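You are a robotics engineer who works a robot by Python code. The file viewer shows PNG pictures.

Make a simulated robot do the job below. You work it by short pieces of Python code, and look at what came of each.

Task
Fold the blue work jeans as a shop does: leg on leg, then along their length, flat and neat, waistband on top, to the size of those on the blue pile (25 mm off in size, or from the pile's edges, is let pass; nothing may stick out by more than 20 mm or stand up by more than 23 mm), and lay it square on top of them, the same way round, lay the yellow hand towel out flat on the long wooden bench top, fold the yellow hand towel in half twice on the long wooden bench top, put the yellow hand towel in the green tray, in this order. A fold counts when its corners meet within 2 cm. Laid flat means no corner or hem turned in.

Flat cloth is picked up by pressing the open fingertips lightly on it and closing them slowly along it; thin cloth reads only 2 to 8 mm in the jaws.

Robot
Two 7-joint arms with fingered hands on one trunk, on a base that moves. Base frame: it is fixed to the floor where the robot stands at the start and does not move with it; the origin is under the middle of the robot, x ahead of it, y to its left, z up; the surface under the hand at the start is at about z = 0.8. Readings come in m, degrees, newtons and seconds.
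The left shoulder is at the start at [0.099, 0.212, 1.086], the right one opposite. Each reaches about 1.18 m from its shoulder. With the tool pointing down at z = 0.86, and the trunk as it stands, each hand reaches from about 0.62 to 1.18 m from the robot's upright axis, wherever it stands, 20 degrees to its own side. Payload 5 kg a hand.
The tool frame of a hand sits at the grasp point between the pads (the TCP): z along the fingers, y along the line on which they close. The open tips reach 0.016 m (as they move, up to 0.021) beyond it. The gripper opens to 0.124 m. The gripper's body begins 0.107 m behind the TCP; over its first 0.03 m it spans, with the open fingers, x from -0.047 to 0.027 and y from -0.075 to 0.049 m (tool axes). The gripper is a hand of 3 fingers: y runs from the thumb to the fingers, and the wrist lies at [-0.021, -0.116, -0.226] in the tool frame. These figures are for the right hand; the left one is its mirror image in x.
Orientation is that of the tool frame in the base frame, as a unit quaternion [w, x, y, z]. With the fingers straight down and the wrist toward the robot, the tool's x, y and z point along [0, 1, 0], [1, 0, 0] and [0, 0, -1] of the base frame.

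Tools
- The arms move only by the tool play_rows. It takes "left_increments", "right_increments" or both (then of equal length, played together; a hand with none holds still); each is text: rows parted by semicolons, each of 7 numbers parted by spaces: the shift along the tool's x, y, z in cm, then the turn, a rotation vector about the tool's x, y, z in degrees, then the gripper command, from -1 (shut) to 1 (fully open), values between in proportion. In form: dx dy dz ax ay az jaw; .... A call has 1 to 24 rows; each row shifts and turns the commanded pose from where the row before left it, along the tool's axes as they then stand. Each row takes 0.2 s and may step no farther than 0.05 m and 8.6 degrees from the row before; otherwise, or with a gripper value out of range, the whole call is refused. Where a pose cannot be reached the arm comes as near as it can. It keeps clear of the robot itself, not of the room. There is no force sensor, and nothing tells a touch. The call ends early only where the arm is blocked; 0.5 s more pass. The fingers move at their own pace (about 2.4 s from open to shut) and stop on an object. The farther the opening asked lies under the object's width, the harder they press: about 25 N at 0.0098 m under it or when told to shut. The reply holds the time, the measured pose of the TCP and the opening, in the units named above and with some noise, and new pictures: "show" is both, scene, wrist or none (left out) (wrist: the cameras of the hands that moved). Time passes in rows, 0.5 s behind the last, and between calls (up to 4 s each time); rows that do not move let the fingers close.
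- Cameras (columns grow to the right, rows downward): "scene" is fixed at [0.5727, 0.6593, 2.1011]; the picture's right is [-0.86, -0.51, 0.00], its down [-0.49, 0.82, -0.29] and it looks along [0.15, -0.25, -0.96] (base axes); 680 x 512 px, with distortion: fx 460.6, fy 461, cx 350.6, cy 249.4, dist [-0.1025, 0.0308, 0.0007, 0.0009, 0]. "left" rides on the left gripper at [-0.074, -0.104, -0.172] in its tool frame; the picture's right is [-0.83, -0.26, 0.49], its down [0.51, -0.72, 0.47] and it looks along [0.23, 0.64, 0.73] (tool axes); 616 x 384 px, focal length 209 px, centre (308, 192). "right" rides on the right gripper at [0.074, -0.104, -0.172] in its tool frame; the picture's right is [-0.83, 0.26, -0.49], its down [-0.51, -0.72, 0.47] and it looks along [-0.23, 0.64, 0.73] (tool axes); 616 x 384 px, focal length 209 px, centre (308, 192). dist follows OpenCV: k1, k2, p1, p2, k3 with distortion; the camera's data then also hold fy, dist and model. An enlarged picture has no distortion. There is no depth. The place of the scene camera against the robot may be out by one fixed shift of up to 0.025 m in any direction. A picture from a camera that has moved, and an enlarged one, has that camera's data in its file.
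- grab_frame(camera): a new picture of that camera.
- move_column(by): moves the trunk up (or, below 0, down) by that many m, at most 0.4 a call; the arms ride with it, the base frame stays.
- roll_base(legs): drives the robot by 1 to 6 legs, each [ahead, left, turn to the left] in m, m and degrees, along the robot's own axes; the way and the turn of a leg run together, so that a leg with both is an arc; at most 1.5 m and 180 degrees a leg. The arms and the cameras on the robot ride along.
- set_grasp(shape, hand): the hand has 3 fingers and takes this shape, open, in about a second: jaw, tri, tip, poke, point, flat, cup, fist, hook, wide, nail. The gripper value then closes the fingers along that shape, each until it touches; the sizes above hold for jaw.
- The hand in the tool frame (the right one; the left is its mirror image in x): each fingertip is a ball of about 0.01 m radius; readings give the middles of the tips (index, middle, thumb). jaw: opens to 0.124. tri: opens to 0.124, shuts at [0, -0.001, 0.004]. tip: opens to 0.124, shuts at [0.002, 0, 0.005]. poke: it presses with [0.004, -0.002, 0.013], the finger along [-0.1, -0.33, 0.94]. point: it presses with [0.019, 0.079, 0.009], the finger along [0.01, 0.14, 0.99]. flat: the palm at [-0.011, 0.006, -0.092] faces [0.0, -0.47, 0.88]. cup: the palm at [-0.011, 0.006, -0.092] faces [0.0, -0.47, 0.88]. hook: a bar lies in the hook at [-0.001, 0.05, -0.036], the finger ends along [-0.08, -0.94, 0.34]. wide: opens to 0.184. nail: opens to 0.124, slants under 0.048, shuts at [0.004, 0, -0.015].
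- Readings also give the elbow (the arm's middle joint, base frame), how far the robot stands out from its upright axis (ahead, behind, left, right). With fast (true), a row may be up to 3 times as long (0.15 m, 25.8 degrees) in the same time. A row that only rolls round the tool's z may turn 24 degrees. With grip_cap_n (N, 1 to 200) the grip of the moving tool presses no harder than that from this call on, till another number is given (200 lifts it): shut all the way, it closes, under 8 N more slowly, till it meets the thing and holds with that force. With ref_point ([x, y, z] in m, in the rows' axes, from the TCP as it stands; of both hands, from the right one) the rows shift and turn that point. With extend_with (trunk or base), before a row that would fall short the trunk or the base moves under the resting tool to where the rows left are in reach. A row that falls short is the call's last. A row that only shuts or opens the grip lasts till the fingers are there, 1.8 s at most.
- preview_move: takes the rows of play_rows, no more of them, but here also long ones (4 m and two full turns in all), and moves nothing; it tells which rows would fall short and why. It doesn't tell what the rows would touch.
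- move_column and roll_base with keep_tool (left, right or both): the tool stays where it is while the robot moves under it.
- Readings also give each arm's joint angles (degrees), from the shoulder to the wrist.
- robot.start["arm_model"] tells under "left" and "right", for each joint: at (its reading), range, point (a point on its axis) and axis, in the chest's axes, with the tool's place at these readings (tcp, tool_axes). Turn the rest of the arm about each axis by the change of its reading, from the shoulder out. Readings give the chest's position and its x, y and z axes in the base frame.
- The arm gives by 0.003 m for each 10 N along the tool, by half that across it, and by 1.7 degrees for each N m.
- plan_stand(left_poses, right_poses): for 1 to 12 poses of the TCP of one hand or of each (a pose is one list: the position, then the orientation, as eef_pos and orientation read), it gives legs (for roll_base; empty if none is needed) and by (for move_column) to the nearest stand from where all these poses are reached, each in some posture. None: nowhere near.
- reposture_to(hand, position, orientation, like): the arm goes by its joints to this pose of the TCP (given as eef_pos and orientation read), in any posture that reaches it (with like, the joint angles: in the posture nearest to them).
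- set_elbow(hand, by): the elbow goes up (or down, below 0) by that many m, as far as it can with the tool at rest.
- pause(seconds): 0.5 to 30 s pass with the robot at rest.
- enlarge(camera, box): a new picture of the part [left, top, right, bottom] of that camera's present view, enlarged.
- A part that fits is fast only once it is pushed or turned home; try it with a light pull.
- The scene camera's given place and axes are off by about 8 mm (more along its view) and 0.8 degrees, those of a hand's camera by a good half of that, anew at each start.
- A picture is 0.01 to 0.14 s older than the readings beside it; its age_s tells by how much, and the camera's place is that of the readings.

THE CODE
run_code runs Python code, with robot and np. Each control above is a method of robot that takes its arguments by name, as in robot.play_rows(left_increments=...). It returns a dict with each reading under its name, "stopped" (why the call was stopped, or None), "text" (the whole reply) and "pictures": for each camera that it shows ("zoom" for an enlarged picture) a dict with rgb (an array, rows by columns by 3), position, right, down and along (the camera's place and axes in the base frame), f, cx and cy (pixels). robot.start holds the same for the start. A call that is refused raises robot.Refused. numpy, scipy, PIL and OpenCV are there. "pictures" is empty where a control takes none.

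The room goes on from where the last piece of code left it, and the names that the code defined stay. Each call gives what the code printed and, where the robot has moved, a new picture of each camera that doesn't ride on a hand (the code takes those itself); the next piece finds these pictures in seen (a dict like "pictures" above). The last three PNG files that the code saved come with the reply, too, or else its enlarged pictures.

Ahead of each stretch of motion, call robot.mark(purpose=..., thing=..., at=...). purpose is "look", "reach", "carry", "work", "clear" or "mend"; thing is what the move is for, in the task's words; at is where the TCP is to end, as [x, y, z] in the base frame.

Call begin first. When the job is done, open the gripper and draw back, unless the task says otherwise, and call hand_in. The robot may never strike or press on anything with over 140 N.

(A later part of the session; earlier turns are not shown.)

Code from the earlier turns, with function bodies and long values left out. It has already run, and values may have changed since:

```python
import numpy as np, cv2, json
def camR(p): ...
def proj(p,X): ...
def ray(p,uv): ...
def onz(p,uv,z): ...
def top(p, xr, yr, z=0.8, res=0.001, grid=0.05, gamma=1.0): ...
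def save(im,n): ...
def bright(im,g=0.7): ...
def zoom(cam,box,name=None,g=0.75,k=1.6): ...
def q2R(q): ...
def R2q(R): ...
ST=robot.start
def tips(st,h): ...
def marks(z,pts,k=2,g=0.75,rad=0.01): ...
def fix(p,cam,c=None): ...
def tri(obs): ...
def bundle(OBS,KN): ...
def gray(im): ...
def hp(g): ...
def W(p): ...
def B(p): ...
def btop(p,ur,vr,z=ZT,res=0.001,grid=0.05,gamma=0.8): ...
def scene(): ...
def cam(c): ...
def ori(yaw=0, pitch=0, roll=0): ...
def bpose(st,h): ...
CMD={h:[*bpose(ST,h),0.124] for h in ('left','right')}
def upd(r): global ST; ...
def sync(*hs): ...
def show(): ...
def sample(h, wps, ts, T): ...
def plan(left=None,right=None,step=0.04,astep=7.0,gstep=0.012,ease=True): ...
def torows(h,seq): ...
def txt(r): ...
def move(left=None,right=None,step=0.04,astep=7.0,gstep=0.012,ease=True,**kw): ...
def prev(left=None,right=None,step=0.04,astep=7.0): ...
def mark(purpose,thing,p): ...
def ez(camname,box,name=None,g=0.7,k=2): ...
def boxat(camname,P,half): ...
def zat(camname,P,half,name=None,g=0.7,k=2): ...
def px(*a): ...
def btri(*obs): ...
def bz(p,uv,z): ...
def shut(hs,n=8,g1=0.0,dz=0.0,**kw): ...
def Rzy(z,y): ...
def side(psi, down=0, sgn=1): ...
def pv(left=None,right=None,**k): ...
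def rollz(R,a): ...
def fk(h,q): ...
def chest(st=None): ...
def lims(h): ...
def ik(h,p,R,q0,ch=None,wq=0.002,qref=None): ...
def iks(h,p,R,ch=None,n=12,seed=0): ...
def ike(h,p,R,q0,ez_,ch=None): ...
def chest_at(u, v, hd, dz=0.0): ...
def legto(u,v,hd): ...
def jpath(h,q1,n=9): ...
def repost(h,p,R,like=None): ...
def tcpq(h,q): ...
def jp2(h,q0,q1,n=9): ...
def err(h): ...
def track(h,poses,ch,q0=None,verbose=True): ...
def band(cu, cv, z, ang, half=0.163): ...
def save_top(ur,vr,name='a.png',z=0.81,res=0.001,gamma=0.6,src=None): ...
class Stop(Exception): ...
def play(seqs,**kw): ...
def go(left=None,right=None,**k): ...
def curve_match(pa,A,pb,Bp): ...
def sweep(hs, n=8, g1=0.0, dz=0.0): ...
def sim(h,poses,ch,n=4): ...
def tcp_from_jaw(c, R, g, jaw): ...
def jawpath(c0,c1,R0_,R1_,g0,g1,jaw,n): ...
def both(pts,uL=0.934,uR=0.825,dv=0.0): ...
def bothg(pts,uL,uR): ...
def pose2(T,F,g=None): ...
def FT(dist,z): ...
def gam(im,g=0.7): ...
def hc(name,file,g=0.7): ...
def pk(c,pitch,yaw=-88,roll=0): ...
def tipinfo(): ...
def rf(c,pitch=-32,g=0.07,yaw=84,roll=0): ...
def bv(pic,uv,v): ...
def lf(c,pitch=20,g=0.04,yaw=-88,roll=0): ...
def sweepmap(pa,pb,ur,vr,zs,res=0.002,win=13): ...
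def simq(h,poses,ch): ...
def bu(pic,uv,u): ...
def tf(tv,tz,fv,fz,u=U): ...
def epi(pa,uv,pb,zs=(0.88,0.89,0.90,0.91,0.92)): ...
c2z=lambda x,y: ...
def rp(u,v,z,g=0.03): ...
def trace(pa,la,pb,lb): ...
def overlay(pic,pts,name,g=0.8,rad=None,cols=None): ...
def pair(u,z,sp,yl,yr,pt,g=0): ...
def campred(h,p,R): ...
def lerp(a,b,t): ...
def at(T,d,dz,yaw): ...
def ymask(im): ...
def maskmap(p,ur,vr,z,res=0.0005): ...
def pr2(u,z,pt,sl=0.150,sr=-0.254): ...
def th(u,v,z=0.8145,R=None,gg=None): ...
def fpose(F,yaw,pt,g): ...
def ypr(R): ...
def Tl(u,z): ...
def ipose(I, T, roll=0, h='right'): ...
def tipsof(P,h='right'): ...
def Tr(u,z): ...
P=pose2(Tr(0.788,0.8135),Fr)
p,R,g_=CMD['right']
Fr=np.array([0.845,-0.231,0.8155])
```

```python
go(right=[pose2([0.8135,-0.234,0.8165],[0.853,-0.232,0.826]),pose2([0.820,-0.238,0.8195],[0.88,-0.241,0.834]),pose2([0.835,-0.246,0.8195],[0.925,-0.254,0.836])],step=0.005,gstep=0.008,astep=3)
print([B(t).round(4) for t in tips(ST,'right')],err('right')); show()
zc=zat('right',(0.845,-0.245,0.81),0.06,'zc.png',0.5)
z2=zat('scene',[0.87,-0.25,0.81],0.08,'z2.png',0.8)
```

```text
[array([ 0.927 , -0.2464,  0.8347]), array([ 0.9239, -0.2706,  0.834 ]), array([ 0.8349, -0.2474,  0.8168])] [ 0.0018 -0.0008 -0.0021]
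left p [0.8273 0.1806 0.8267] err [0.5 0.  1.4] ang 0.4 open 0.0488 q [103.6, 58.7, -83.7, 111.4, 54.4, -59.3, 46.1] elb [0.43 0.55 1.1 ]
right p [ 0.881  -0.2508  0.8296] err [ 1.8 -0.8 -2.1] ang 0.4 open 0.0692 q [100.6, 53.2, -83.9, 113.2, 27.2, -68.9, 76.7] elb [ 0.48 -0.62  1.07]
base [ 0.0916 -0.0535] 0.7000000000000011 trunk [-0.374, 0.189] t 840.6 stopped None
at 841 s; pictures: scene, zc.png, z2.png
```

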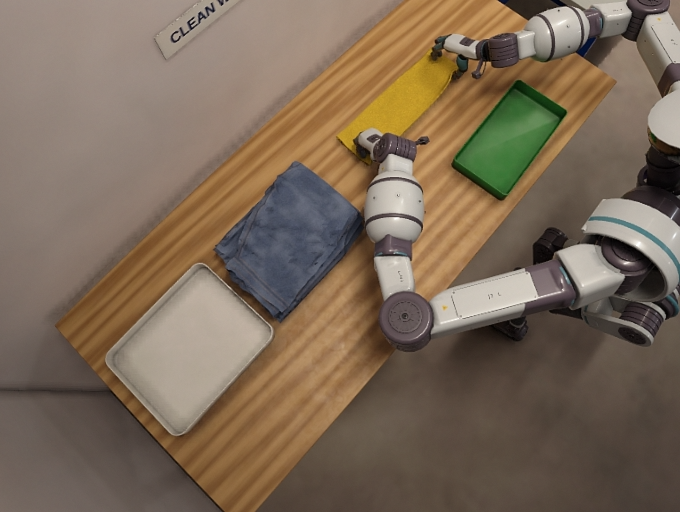

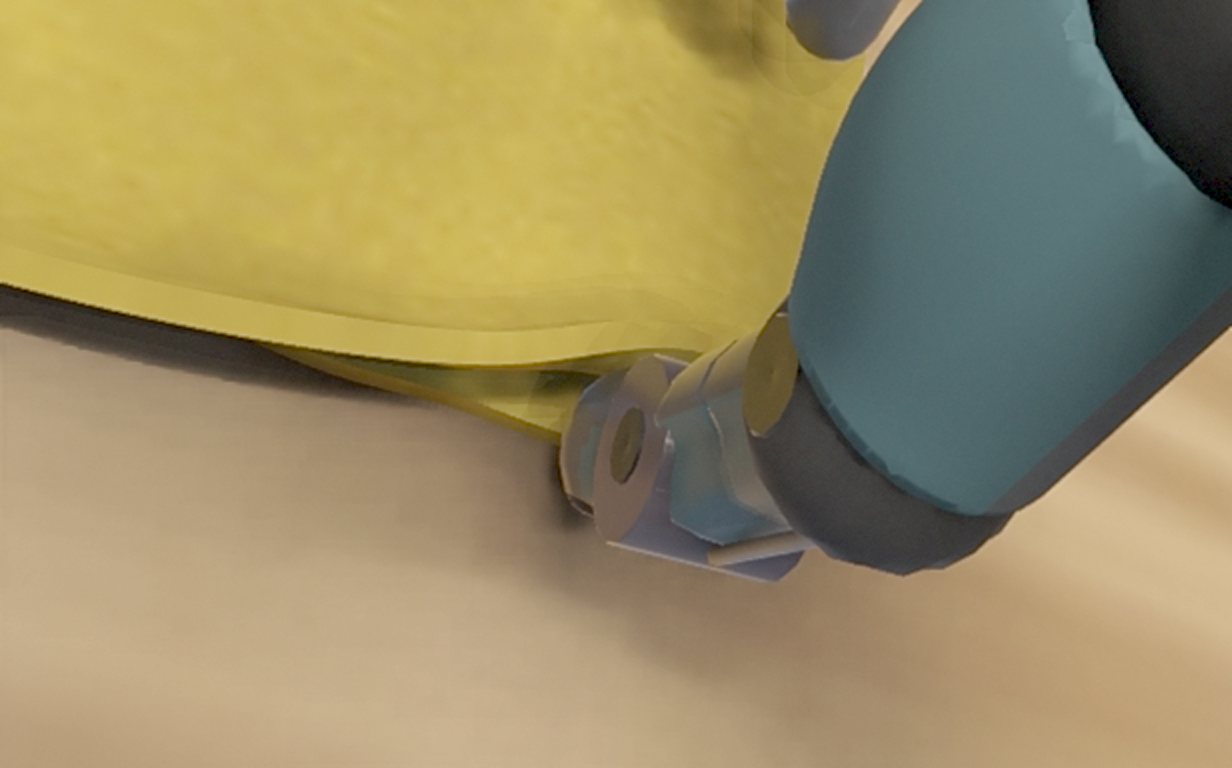

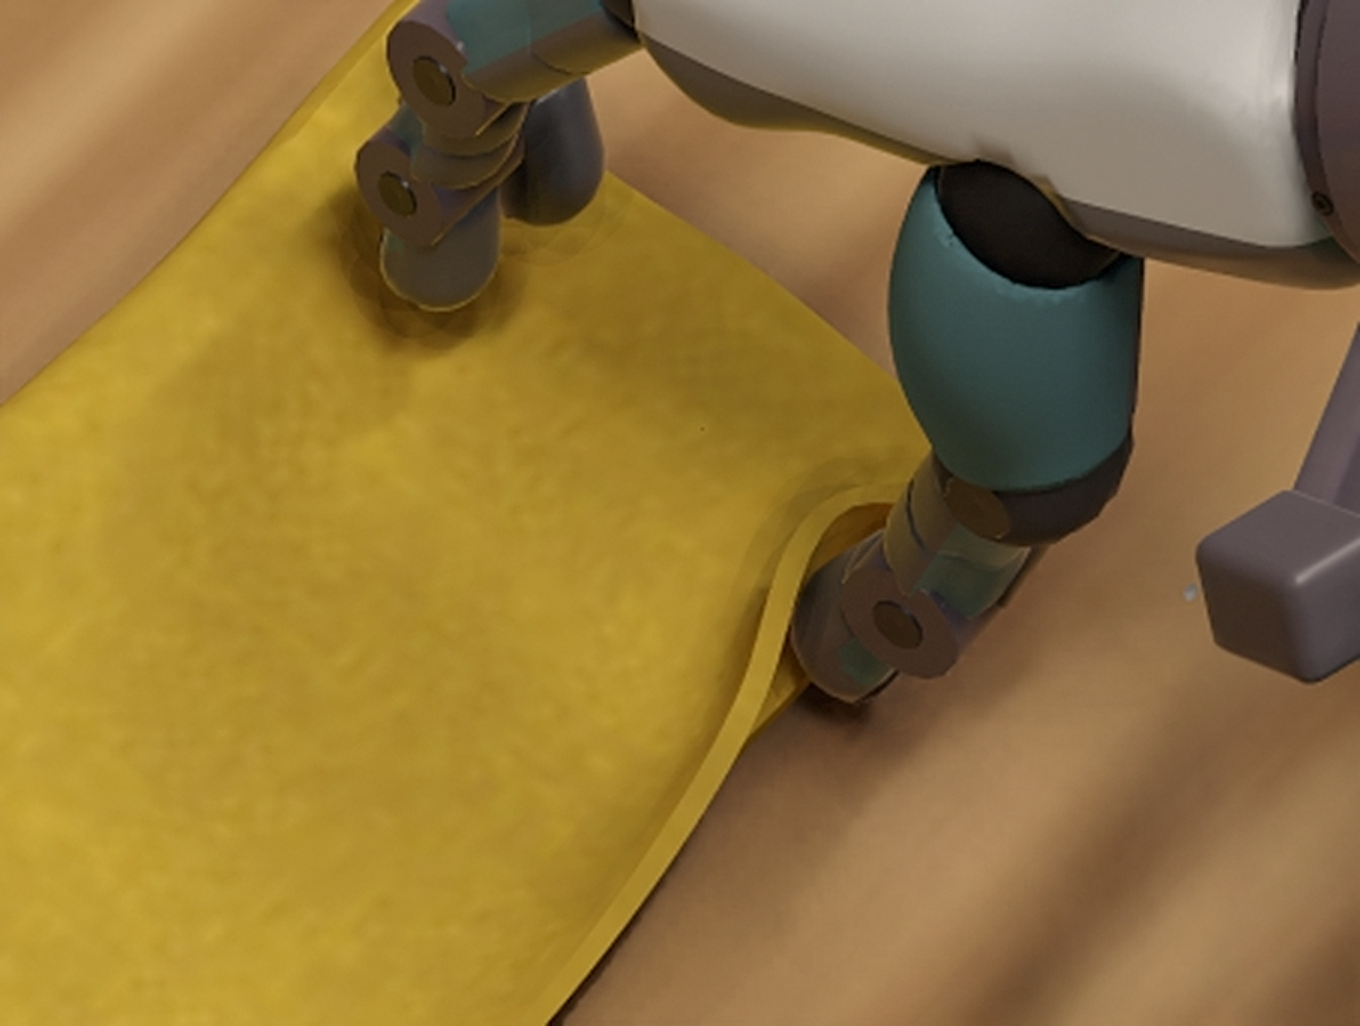

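```python
for q in [(560,440),(450,402),(340,378),(270,348)]: print(q,bz(zc,q,0.8012).round(4),bz(zc,q,0.803).round(4))
for q in [(560,428),(450,393)]: print(q,bz(zc,q,0.8055).round(4))
for q in [(810,688),(755,737),(545,1020),(190,230),(0,402),(385,25)]: print(q,bz(z2,q,0.8012).round(4),bz(z2,q,0.812).round(4))
print([(2*proj(z2,t)).round(0) for t in tips(ST,'right')],[(2*proj(zc,t)).round(0) for t in tips(ST,'right')])
S1=zat('scene',(0.91,-0.05,0.81),0.27,None,0.9)
save(btop(S1,(0.78,1.10),(-0.34,0.26),z=0.81,res=0.0005,gamma=0.9),'top.png')
```

```text
(560, 440) [ 0.8381 -0.2405  0.8012] [ 0.8373 -0.2397  0.803 ]
(450, 402) [ 0.8378 -0.2217  0.8012] [ 0.8369 -0.221   0.803 ]
(340, 378) [ 0.8355 -0.2045  0.8012] [ 0.8346 -0.2041  0.803 ]
(270, 348) [ 0.8361 -0.1935  0.8012] [ 0.8352 -0.1932  0.803 ]
(560, 428) [ 0.8378 -0.2383  0.8055]
(450, 393) [ 0.8369 -0.2198  0.8055]
(810, 688) [ 0.8383 -0.246   0.8012] [ 0.8349 -0.2378  0.812 ]
(755, 737) [ 0.8391 -0.2323  0.8012] [ 0.8358 -0.2242  0.812 ]
(545, 1020) [ 0.8309 -0.1659  0.8012] [ 0.8276 -0.1584  0.812 ]
(190, 230) [ 0.9726 -0.2481  0.8012] [ 0.9681 -0.2399  0.812 ]
(0, 402) [ 0.9744 -0.1997  0.8012] [ 0.9699 -0.1919  0.812 ]
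(385, 25) [ 0.9744 -0.303   0.8012] [ 0.9699 -0.2943  0.812 ]
[array([430., 247.]), array([536., 170.]), array([852., 631.])] [array([745., -65.]), array([843.,   1.]), array([647., 441.])]
at 841 s; pictures: top.png
```

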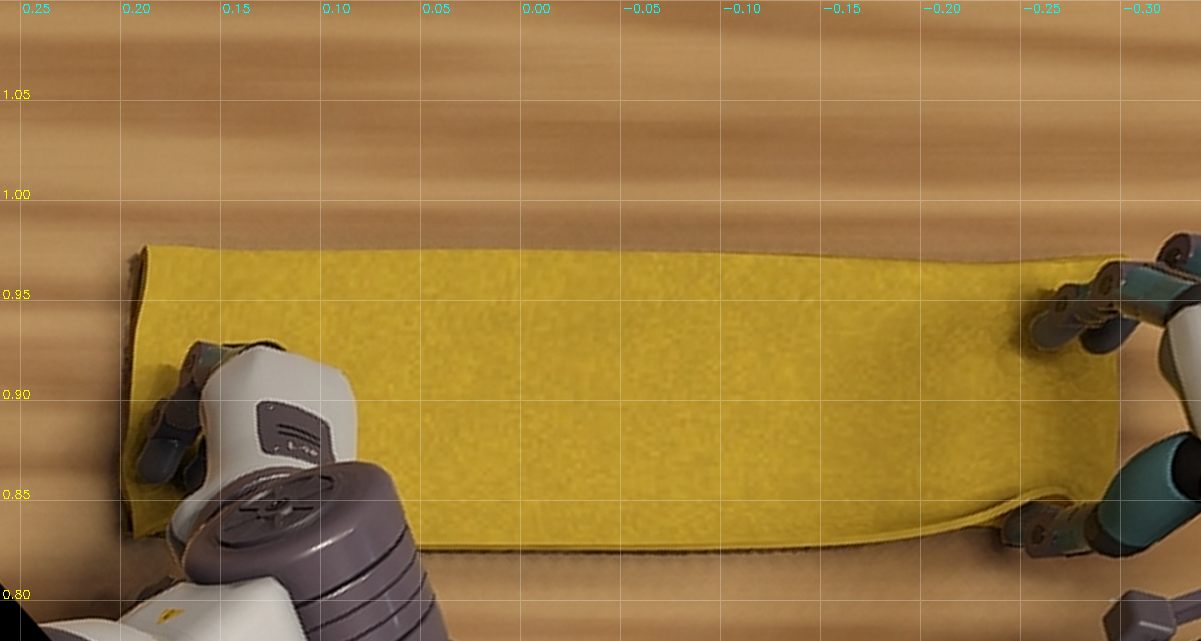

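```python
Fr=np.array([0.926,-0.254,0.8195])
go(right=[pose2([0.835,-0.246,0.8215],Fr)],step=0.005,gstep=0.008,astep=3)
go(right=[pose2([0.848,-0.248,0.8215],Fr)],step=0.004,gstep=0.007,astep=3)
print([B(t).round(4) for t in tips(ST,'right')],err('right')); show()
zc=zat('right',(0.85,-0.245,0.81),0.06,'zc.png',0.5)
z2=zat('scene',[0.87,-0.25,0.81],0.08,'z2.png',0.8)
```

```text
[array([ 0.9133, -0.2456,  0.8209]), array([ 0.9162, -0.2693,  0.8202]), array([ 0.8678, -0.2498,  0.8237])] [ 0.0017 -0.0012 -0.0002]
left p [0.8272 0.1808 0.8268] err [0.4 0.2 1.5] ang 0.4 open 0.0491 q [103.8, 58.8, -83.6, 111.4, 54.5, -59.3, 46.0] elb [0.43 0.55 1.1 ]
right p [ 0.8887 -0.2522  0.8243] err [ 1.7 -1.2 -0.2] ang 0.1 open 0.0376 q [104.0, 50.7, -83.6, 106.3, 43.4, -69.7, 67.9] elb [ 0.5  -0.61  1.09]
base [ 0.0916 -0.0534] 0.7000000000000011 trunk [-0.374, 0.189] t 843.1 stopped None
at 843 s; pictures: scene, zc.png, z2.png
```

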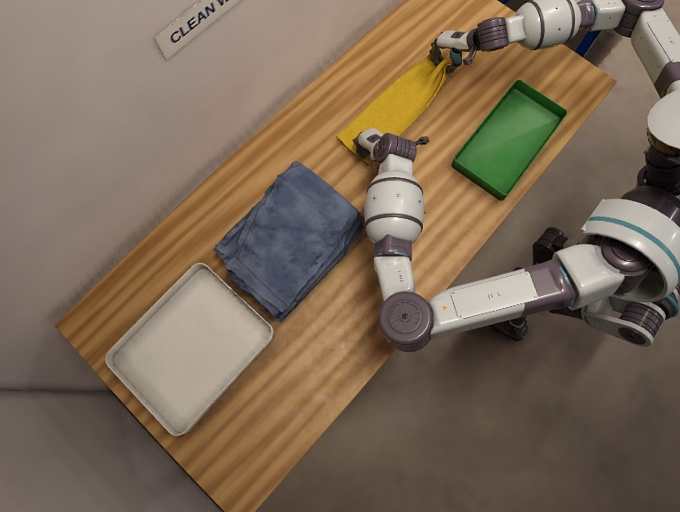

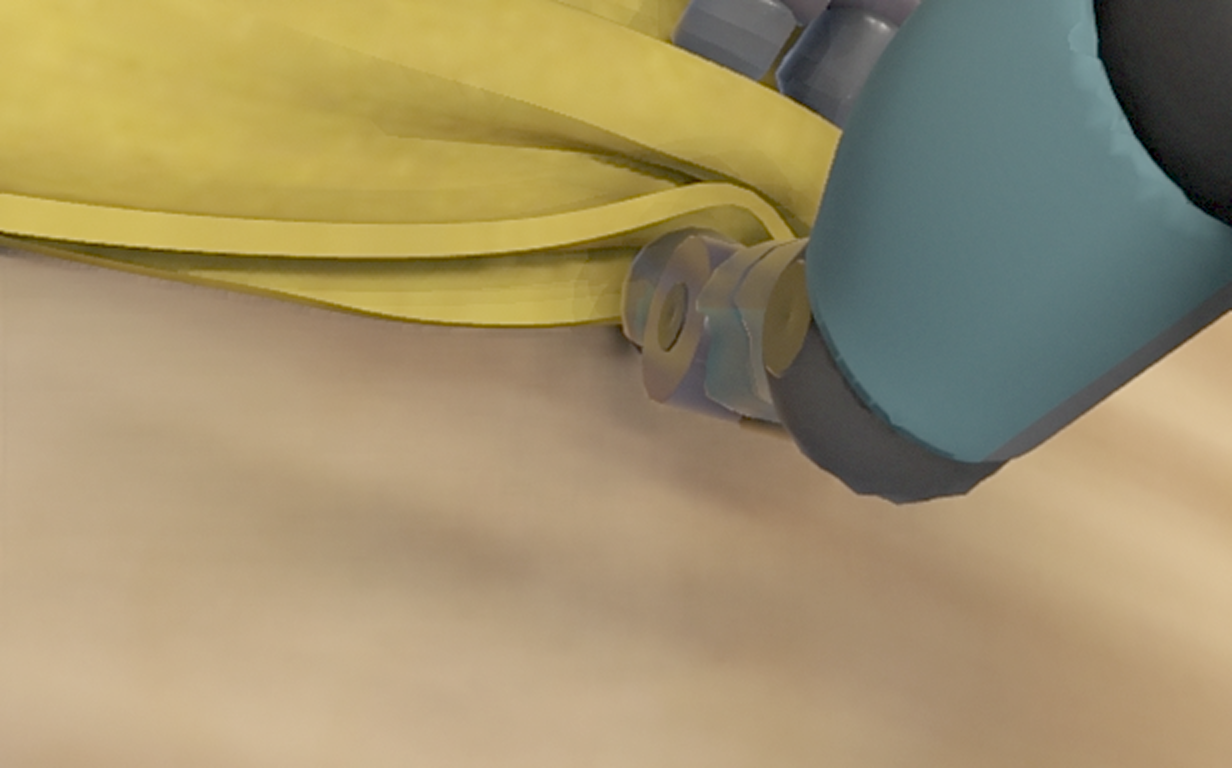

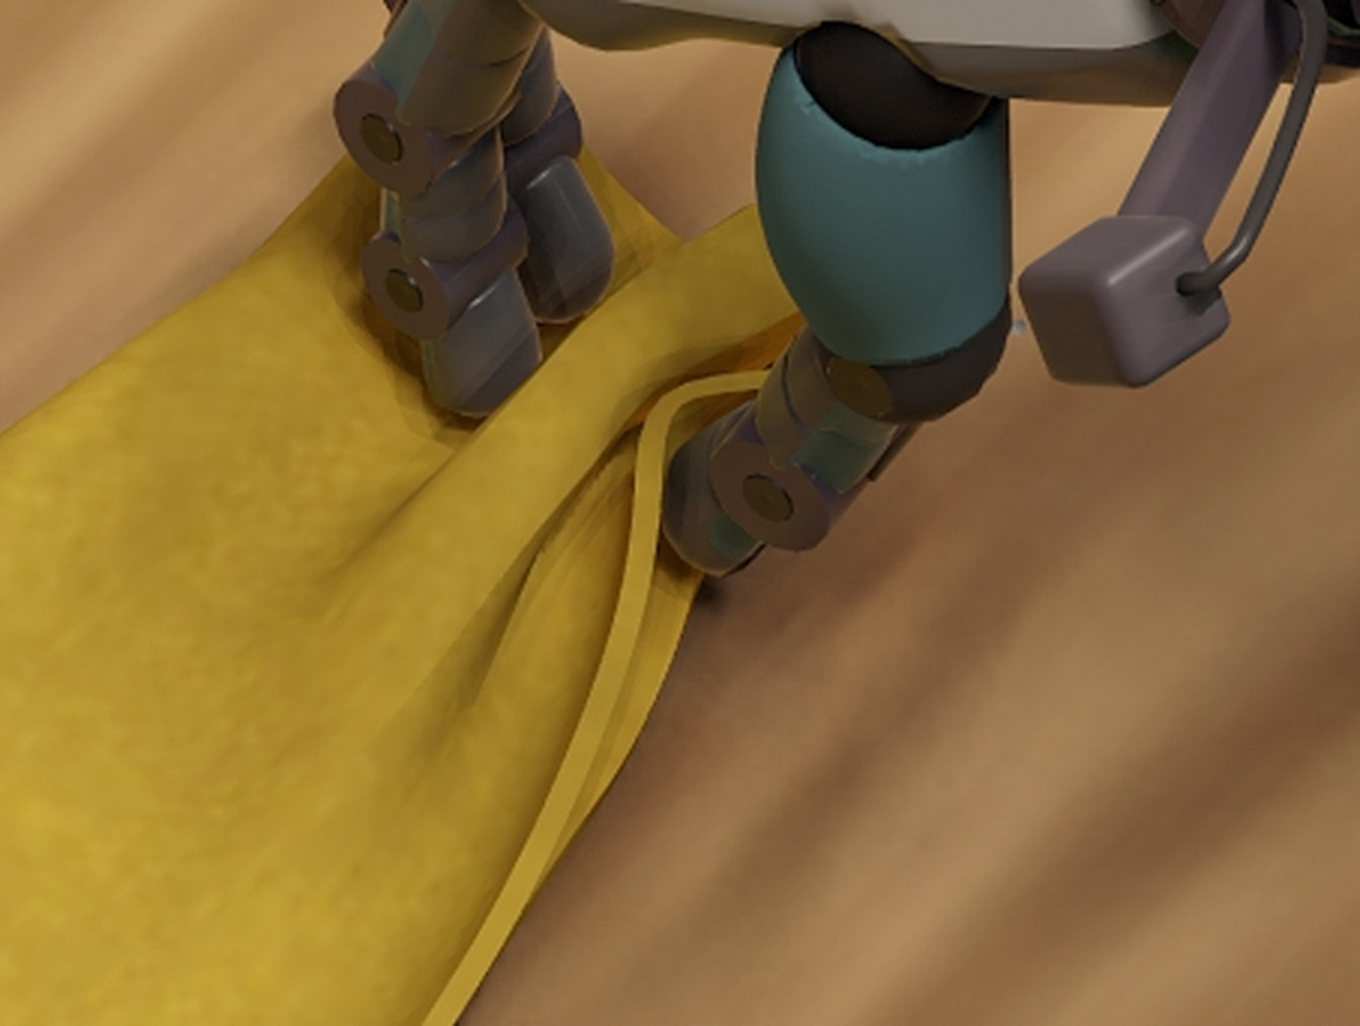

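```python
trace(zc,[(620,325),(560,327),(490,326),(400,319),(300,300),(200,281)],z2,[(703,578),(685,630),(660,690),(620,765),(570,840),(530,900)])
print('top hem')
trace(zc,[(720,205),(650,225),(560,247),(450,257),(300,254)],z2,[(770,388),(700,398),(670,420),(660,520),(645,620),(610,740),(560,850)])
print([(2*proj(z2,t)).round(0) for t in tips(ST,'right')],[(2*proj(zc,t)).round(0) for t in tips(ST,'right')])
z3=zat('right',(0.87,-0.245,0.815),0.025,'z3.png',0.45)
z4=hc('left','z4.png',0.7)
```

```text
(620, 325) [ 0.8632 -0.2469  0.7992] 1.0 [693. 608.]
(560, 327) [ 0.8593 -0.2366  0.799 ] 1.0 [672. 660.]
(490, 326) [ 0.8563 -0.2258  0.7961] 1.0 [643. 722.]
(400, 319) [ 0.8563 -0.2144  0.7824] 0.0 [584. 819.]
(300, 300) [ 0.8534 -0.1975  0.7827] 0.0 [536. 891.]
(200, 281) [ 0.8453 -0.18    0.8044] 9.6 [530. 900.]
top hem
(720, 205) [ 0.876  -0.2463  0.8297] 2.4 [668. 441.]
(650, 225) [ 0.869  -0.2361  0.8277] 1.4 [661. 513.]
(560, 247) [ 0.8613 -0.224   0.8248] 1.0 [648. 599.]
(450, 257) [ 0.8534 -0.2082  0.8262] 1.4 [628. 680.]
(300, 254) [ 0.8451 -0.1881  0.83  ] 1.4 [596. 771.]
[array([477., 354.]), array([551., 259.]), array([712., 481.])] [array([732.,  28.]), array([839.,  69.]), array([711., 270.])]
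at 843 s; pictures: z3.png, z4.png
```

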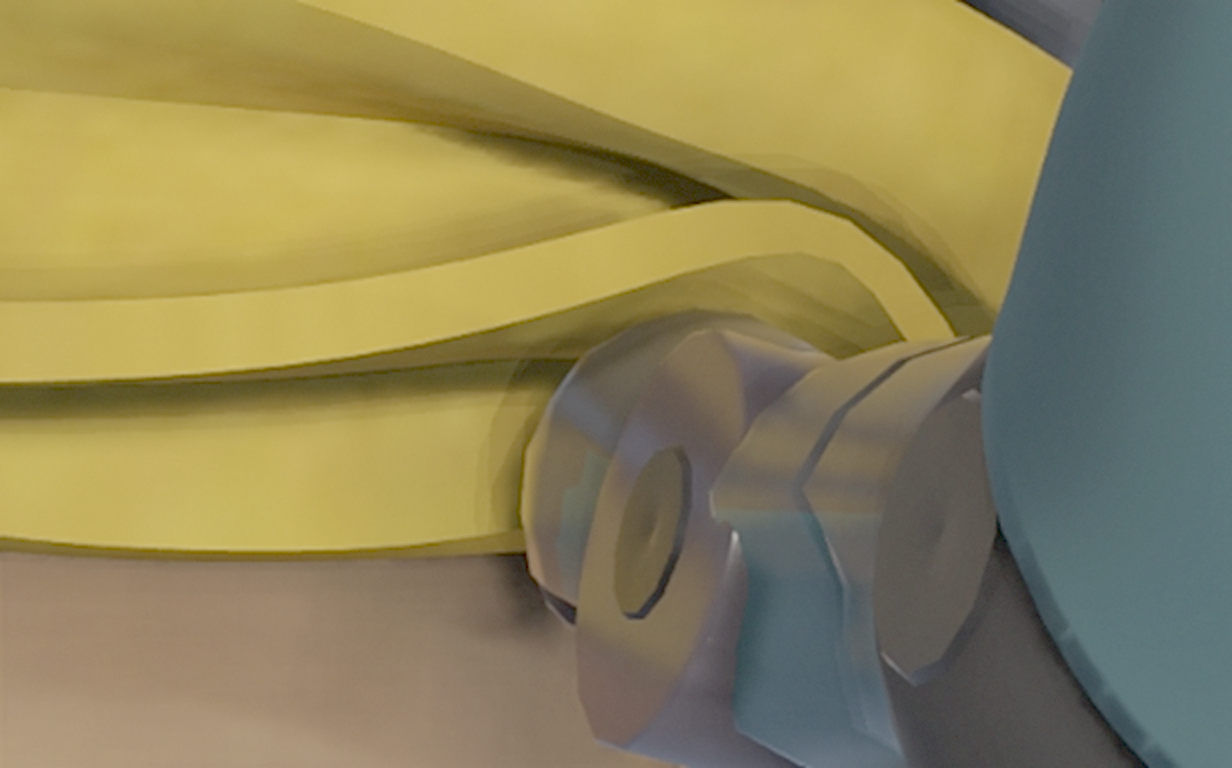

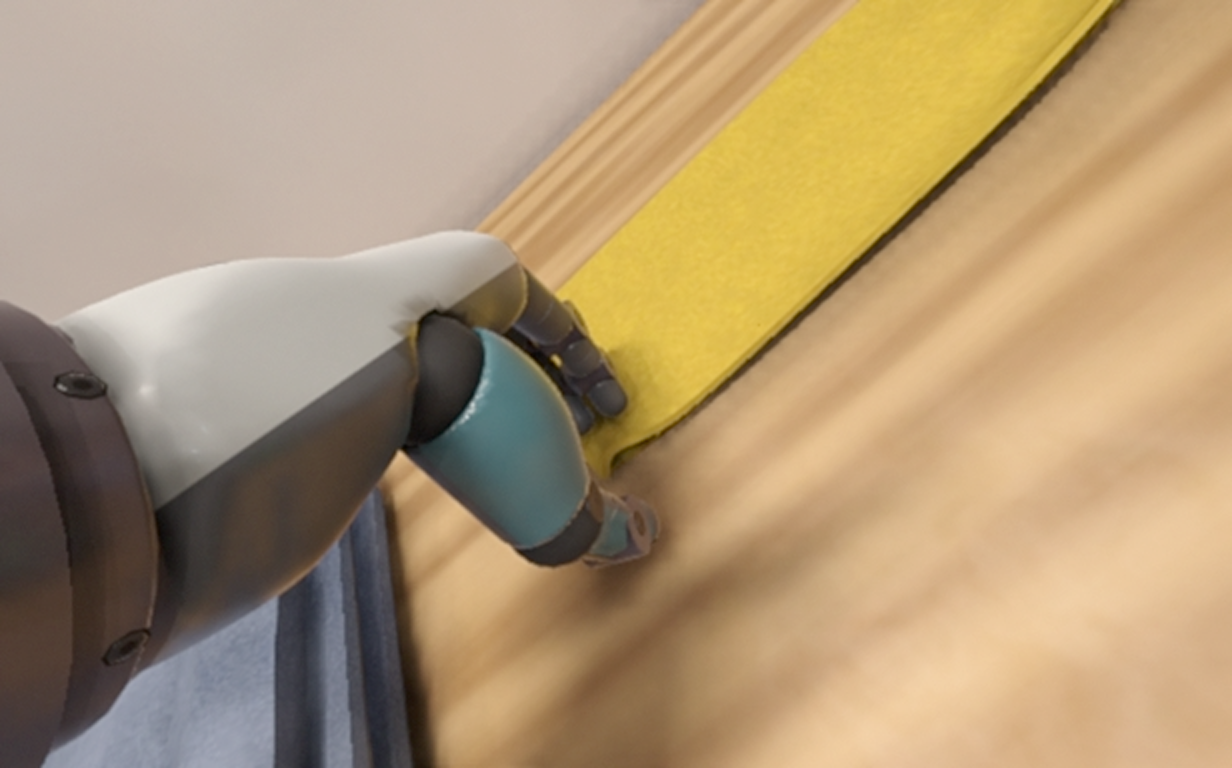

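```python
t=[B(x) for x in tips(ST,'right')]; Fa=(2*t[0]+t[1])/3
p,R,g_=CMD['right']; yw,pt,_=ypr(R); print(Fa,yw,pt,g_)
R2=ori(yw,pt+12); p2=Fa+R2@R.T@(p-Fa)+[0.001,0,-0.0005]
go(right=[(p2,R2,g_)],step=0.003,astep=3)
print([B(t).round(4) for t in tips(ST,'right')],err('right')); show()
z3=zat('right',(0.865,-0.245,0.812),0.035,'z3.png',0.45)
z2=zat('scene',[0.88,-0.25,0.81],0.07,'z2.png',0.8)
```

```text
[ 0.9143 -0.2535  0.8207] -4.4 -0.0 0.05723042886243185
[array([ 0.9138, -0.2471,  0.824 ]), array([ 0.9137, -0.27  ,  0.8242]), array([ 0.8636, -0.2507,  0.8152])] [ 0.0002 -0.0016  0.0055]
left p [0.827  0.1813 0.8264] err [0.2 0.7 1.1] ang 0.4 open 0.0502 q [103.7, 58.8, -83.7, 111.4, 54.5, -59.3, 46.0] elb [0.43 0.55 1.1 ]
right p [ 0.888  -0.2526  0.8237] err [ 0.2 -1.6  5.5] ang 0.2 open 0.0323 q [99.8, 52.9, -83.5, 111.8, 26.9, -67.0, 76.1] elb [ 0.47 -0.62  1.07]
base [ 0.0916 -0.0534] 0.7000000000000011 trunk [-0.374, 0.189] t 845.1 stopped None
at 845 s; pictures: scene, z3.png, z2.png
```

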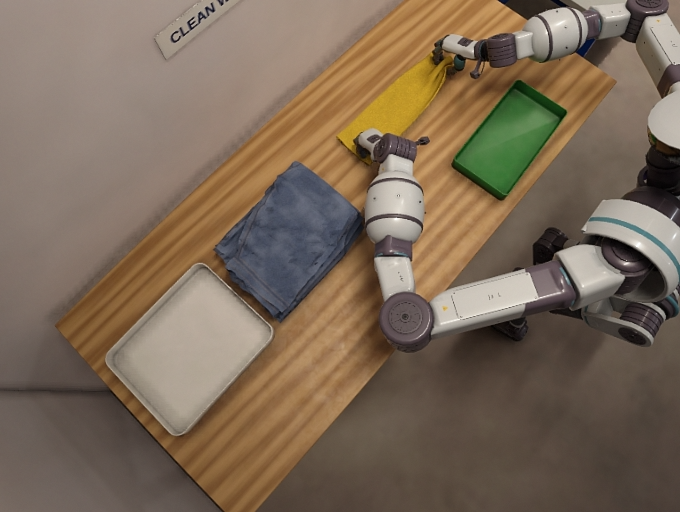

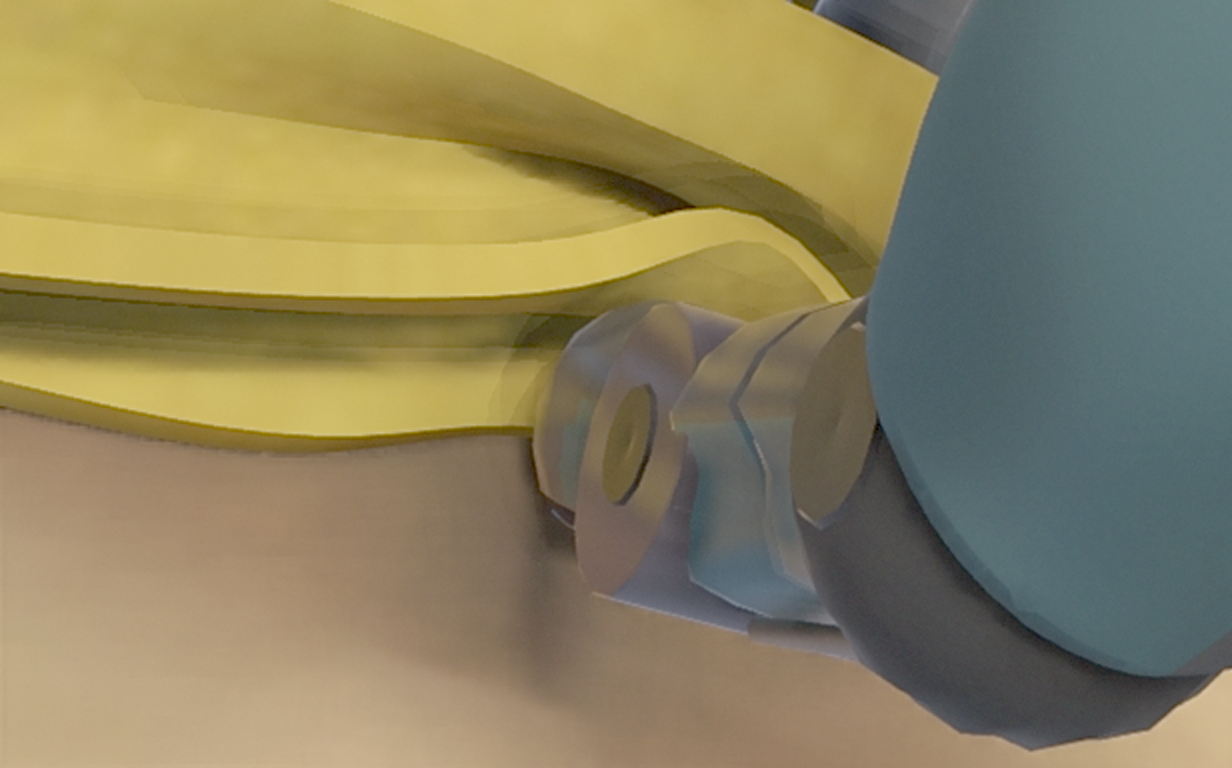

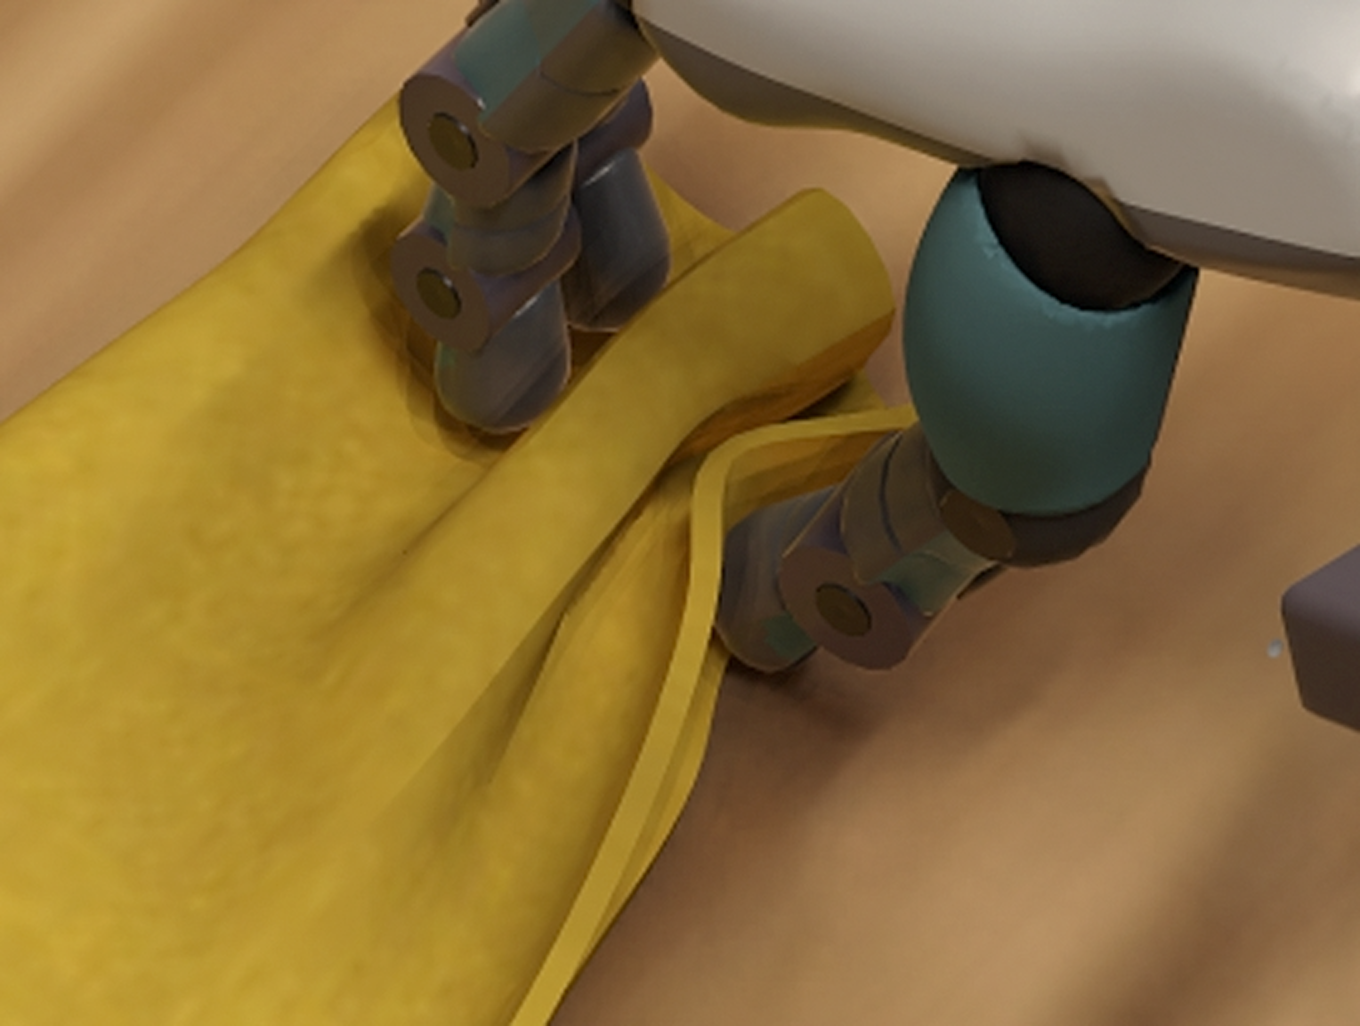

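```python
rows=[]
for s,gc in [(0.056,0.062),(0.066,0.062),(0.076,0.062),(0.083,0.062)]:
    c=0.8887; T=np.array([c-s/2,-0.250+ (s-0.05)*0.04,0.8132]); F=np.array([c+s/2,-0.2535-(s-0.05)*0.04,0.8200])
    rows.append(pose2(T,F,gc))
play({'right':rows})
print([B(t).round(4) for t in tips(ST,'right')],err('right')); show()
z3=zat('right',(0.855,-0.245,0.812),0.04,'z3.png',0.45)
z2=zat('scene',[0.88,-0.25,0.81],0.08,'z2.png',0.8)
```

```text
[array([ 0.9318, -0.2478,  0.8202]), array([ 0.9305, -0.272 ,  0.8206]), array([ 0.8448, -0.2507,  0.8124])] [ 0.0018 -0.0021  0.0004]
left p [0.8279 0.1801 0.8256] err [ 1.1 -0.5  0.3] ang 0.4 open 0.0495 q [103.5, 58.7, -83.8, 111.3, 54.3, -59.2, 46.1] elb [0.44 0.55 1.1 ]
right p [ 0.8901 -0.2538  0.821 ] err [ 1.8 -2.1  0.4] ang 0.3 open 0.0646 q [101.8, 51.9, -83.8, 108.8, 35.3, -67.7, 71.9] elb [ 0.49 -0.61  1.08]
base [ 0.0916 -0.0534] 0.7000000000000011 trunk [-0.374, 0.189] t 846.5 stopped None
at 847 s; pictures: scene, z3.png, z2.png
```

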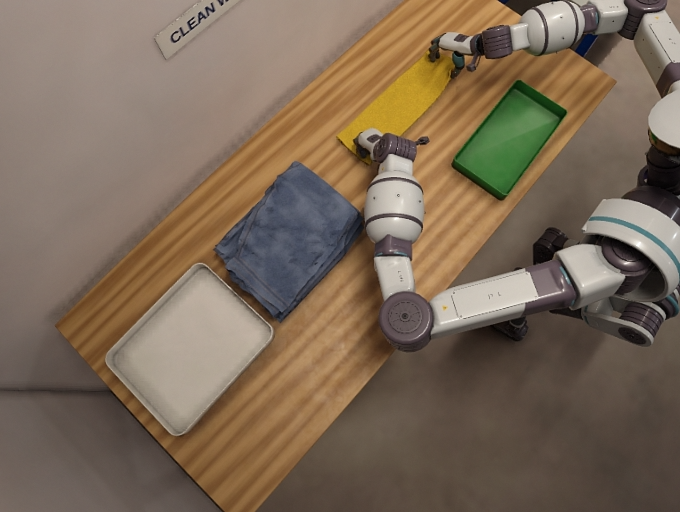

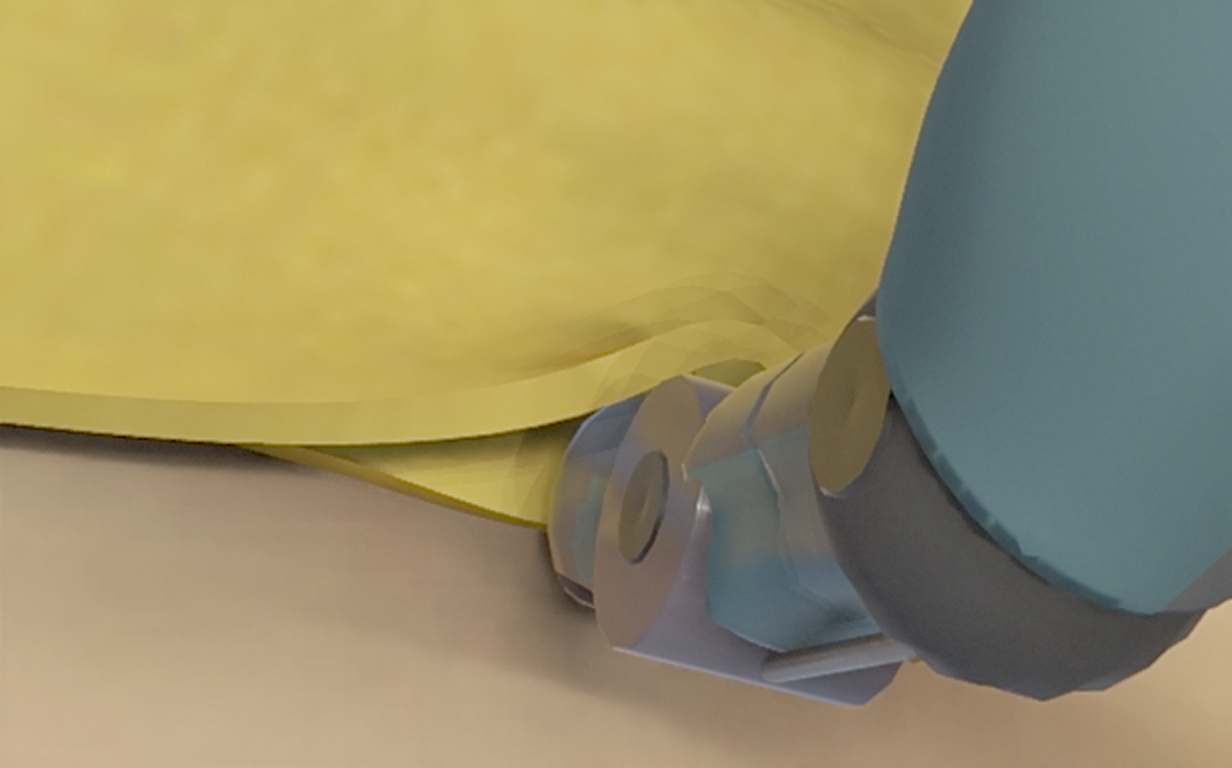

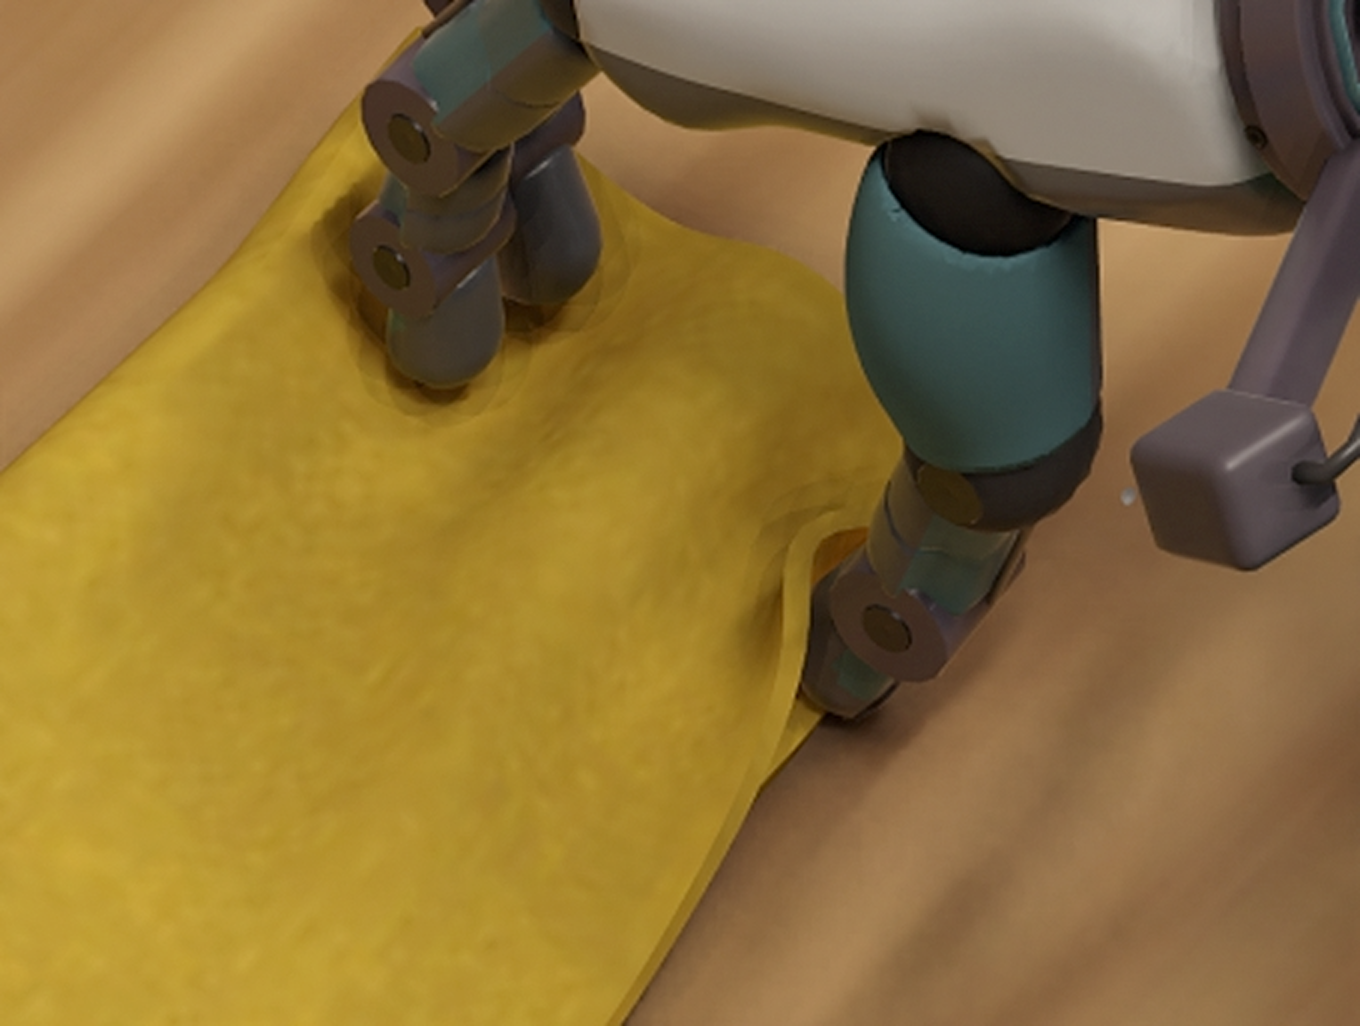

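```python
print('bottom hem',[bz(z3,q,0.8015).round(4) for q in [(550,527),(450,507),(350,478),(250,450)]],bz(z2,(825,712),0.8015).round(4))
print('crease',[bz(z2,q,0.813).round(4) for q in [(235,255),(0,470),(415,30)]],'top hem',[bz(z2,q,0.81).round(4) for q in [(690,900),(615,1020)]])
T=np.array([0.8435,-0.2487,0.8118])
go(right=[pose2(T,[0.951,-0.256,0.8203])],step=0.002,gstep=0.0045,astep=2)
print([B(t).round(4) for t in tips(ST,'right')],err('right')); show()
z3=zat('right',(0.855,-0.245,0.812),0.04,'z3.png',0.45)
z2=zat('scene',[0.89,-0.25,0.81],0.08,'z2.png',0.8)
```

```text
bottom hem [array([ 0.8436, -0.245 ,  0.8015]), array([ 0.842 , -0.2339,  0.8015]), array([ 0.8413, -0.223 ,  0.8015]), array([ 0.8405, -0.2125,  0.8015])] [ 0.8436 -0.2456  0.8015]
crease [array([ 0.9696, -0.2422,  0.813 ]), array([ 0.9715, -0.1825,  0.813 ]), array([ 0.9759, -0.2983,  0.813 ])] top hem [array([ 0.8349, -0.1954,  0.81  ]), array([ 0.8297, -0.1691,  0.81  ])]
[array([ 0.9527, -0.2479,  0.8207]), array([ 0.9507, -0.2712,  0.8215]), array([ 0.8414, -0.2499,  0.8113])] [ 0.0021 -0.0003  0.0001]
left p [0.8279 0.1802 0.8255] err [ 1.1 -0.4  0.2] ang 0.4 open 0.0505 q [103.5, 58.7, -83.8, 111.3, 54.4, -59.2, 46.1] elb [0.44 0.55 1.1 ]
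right p [ 0.899  -0.2526  0.8201] err [ 2.1 -0.3  0.1] ang 0.1 open 0.0888 q [102.0, 51.3, -83.5, 107.3, 36.3, -66.8, 70.4] elb [ 0.49 -0.61  1.08]
base [ 0.0916 -0.0535] 0.7000000000000011 trunk [-0.374, 0.189] t 848.5 stopped None
at 849 s; pictures: scene, z3.png, z2.png
```

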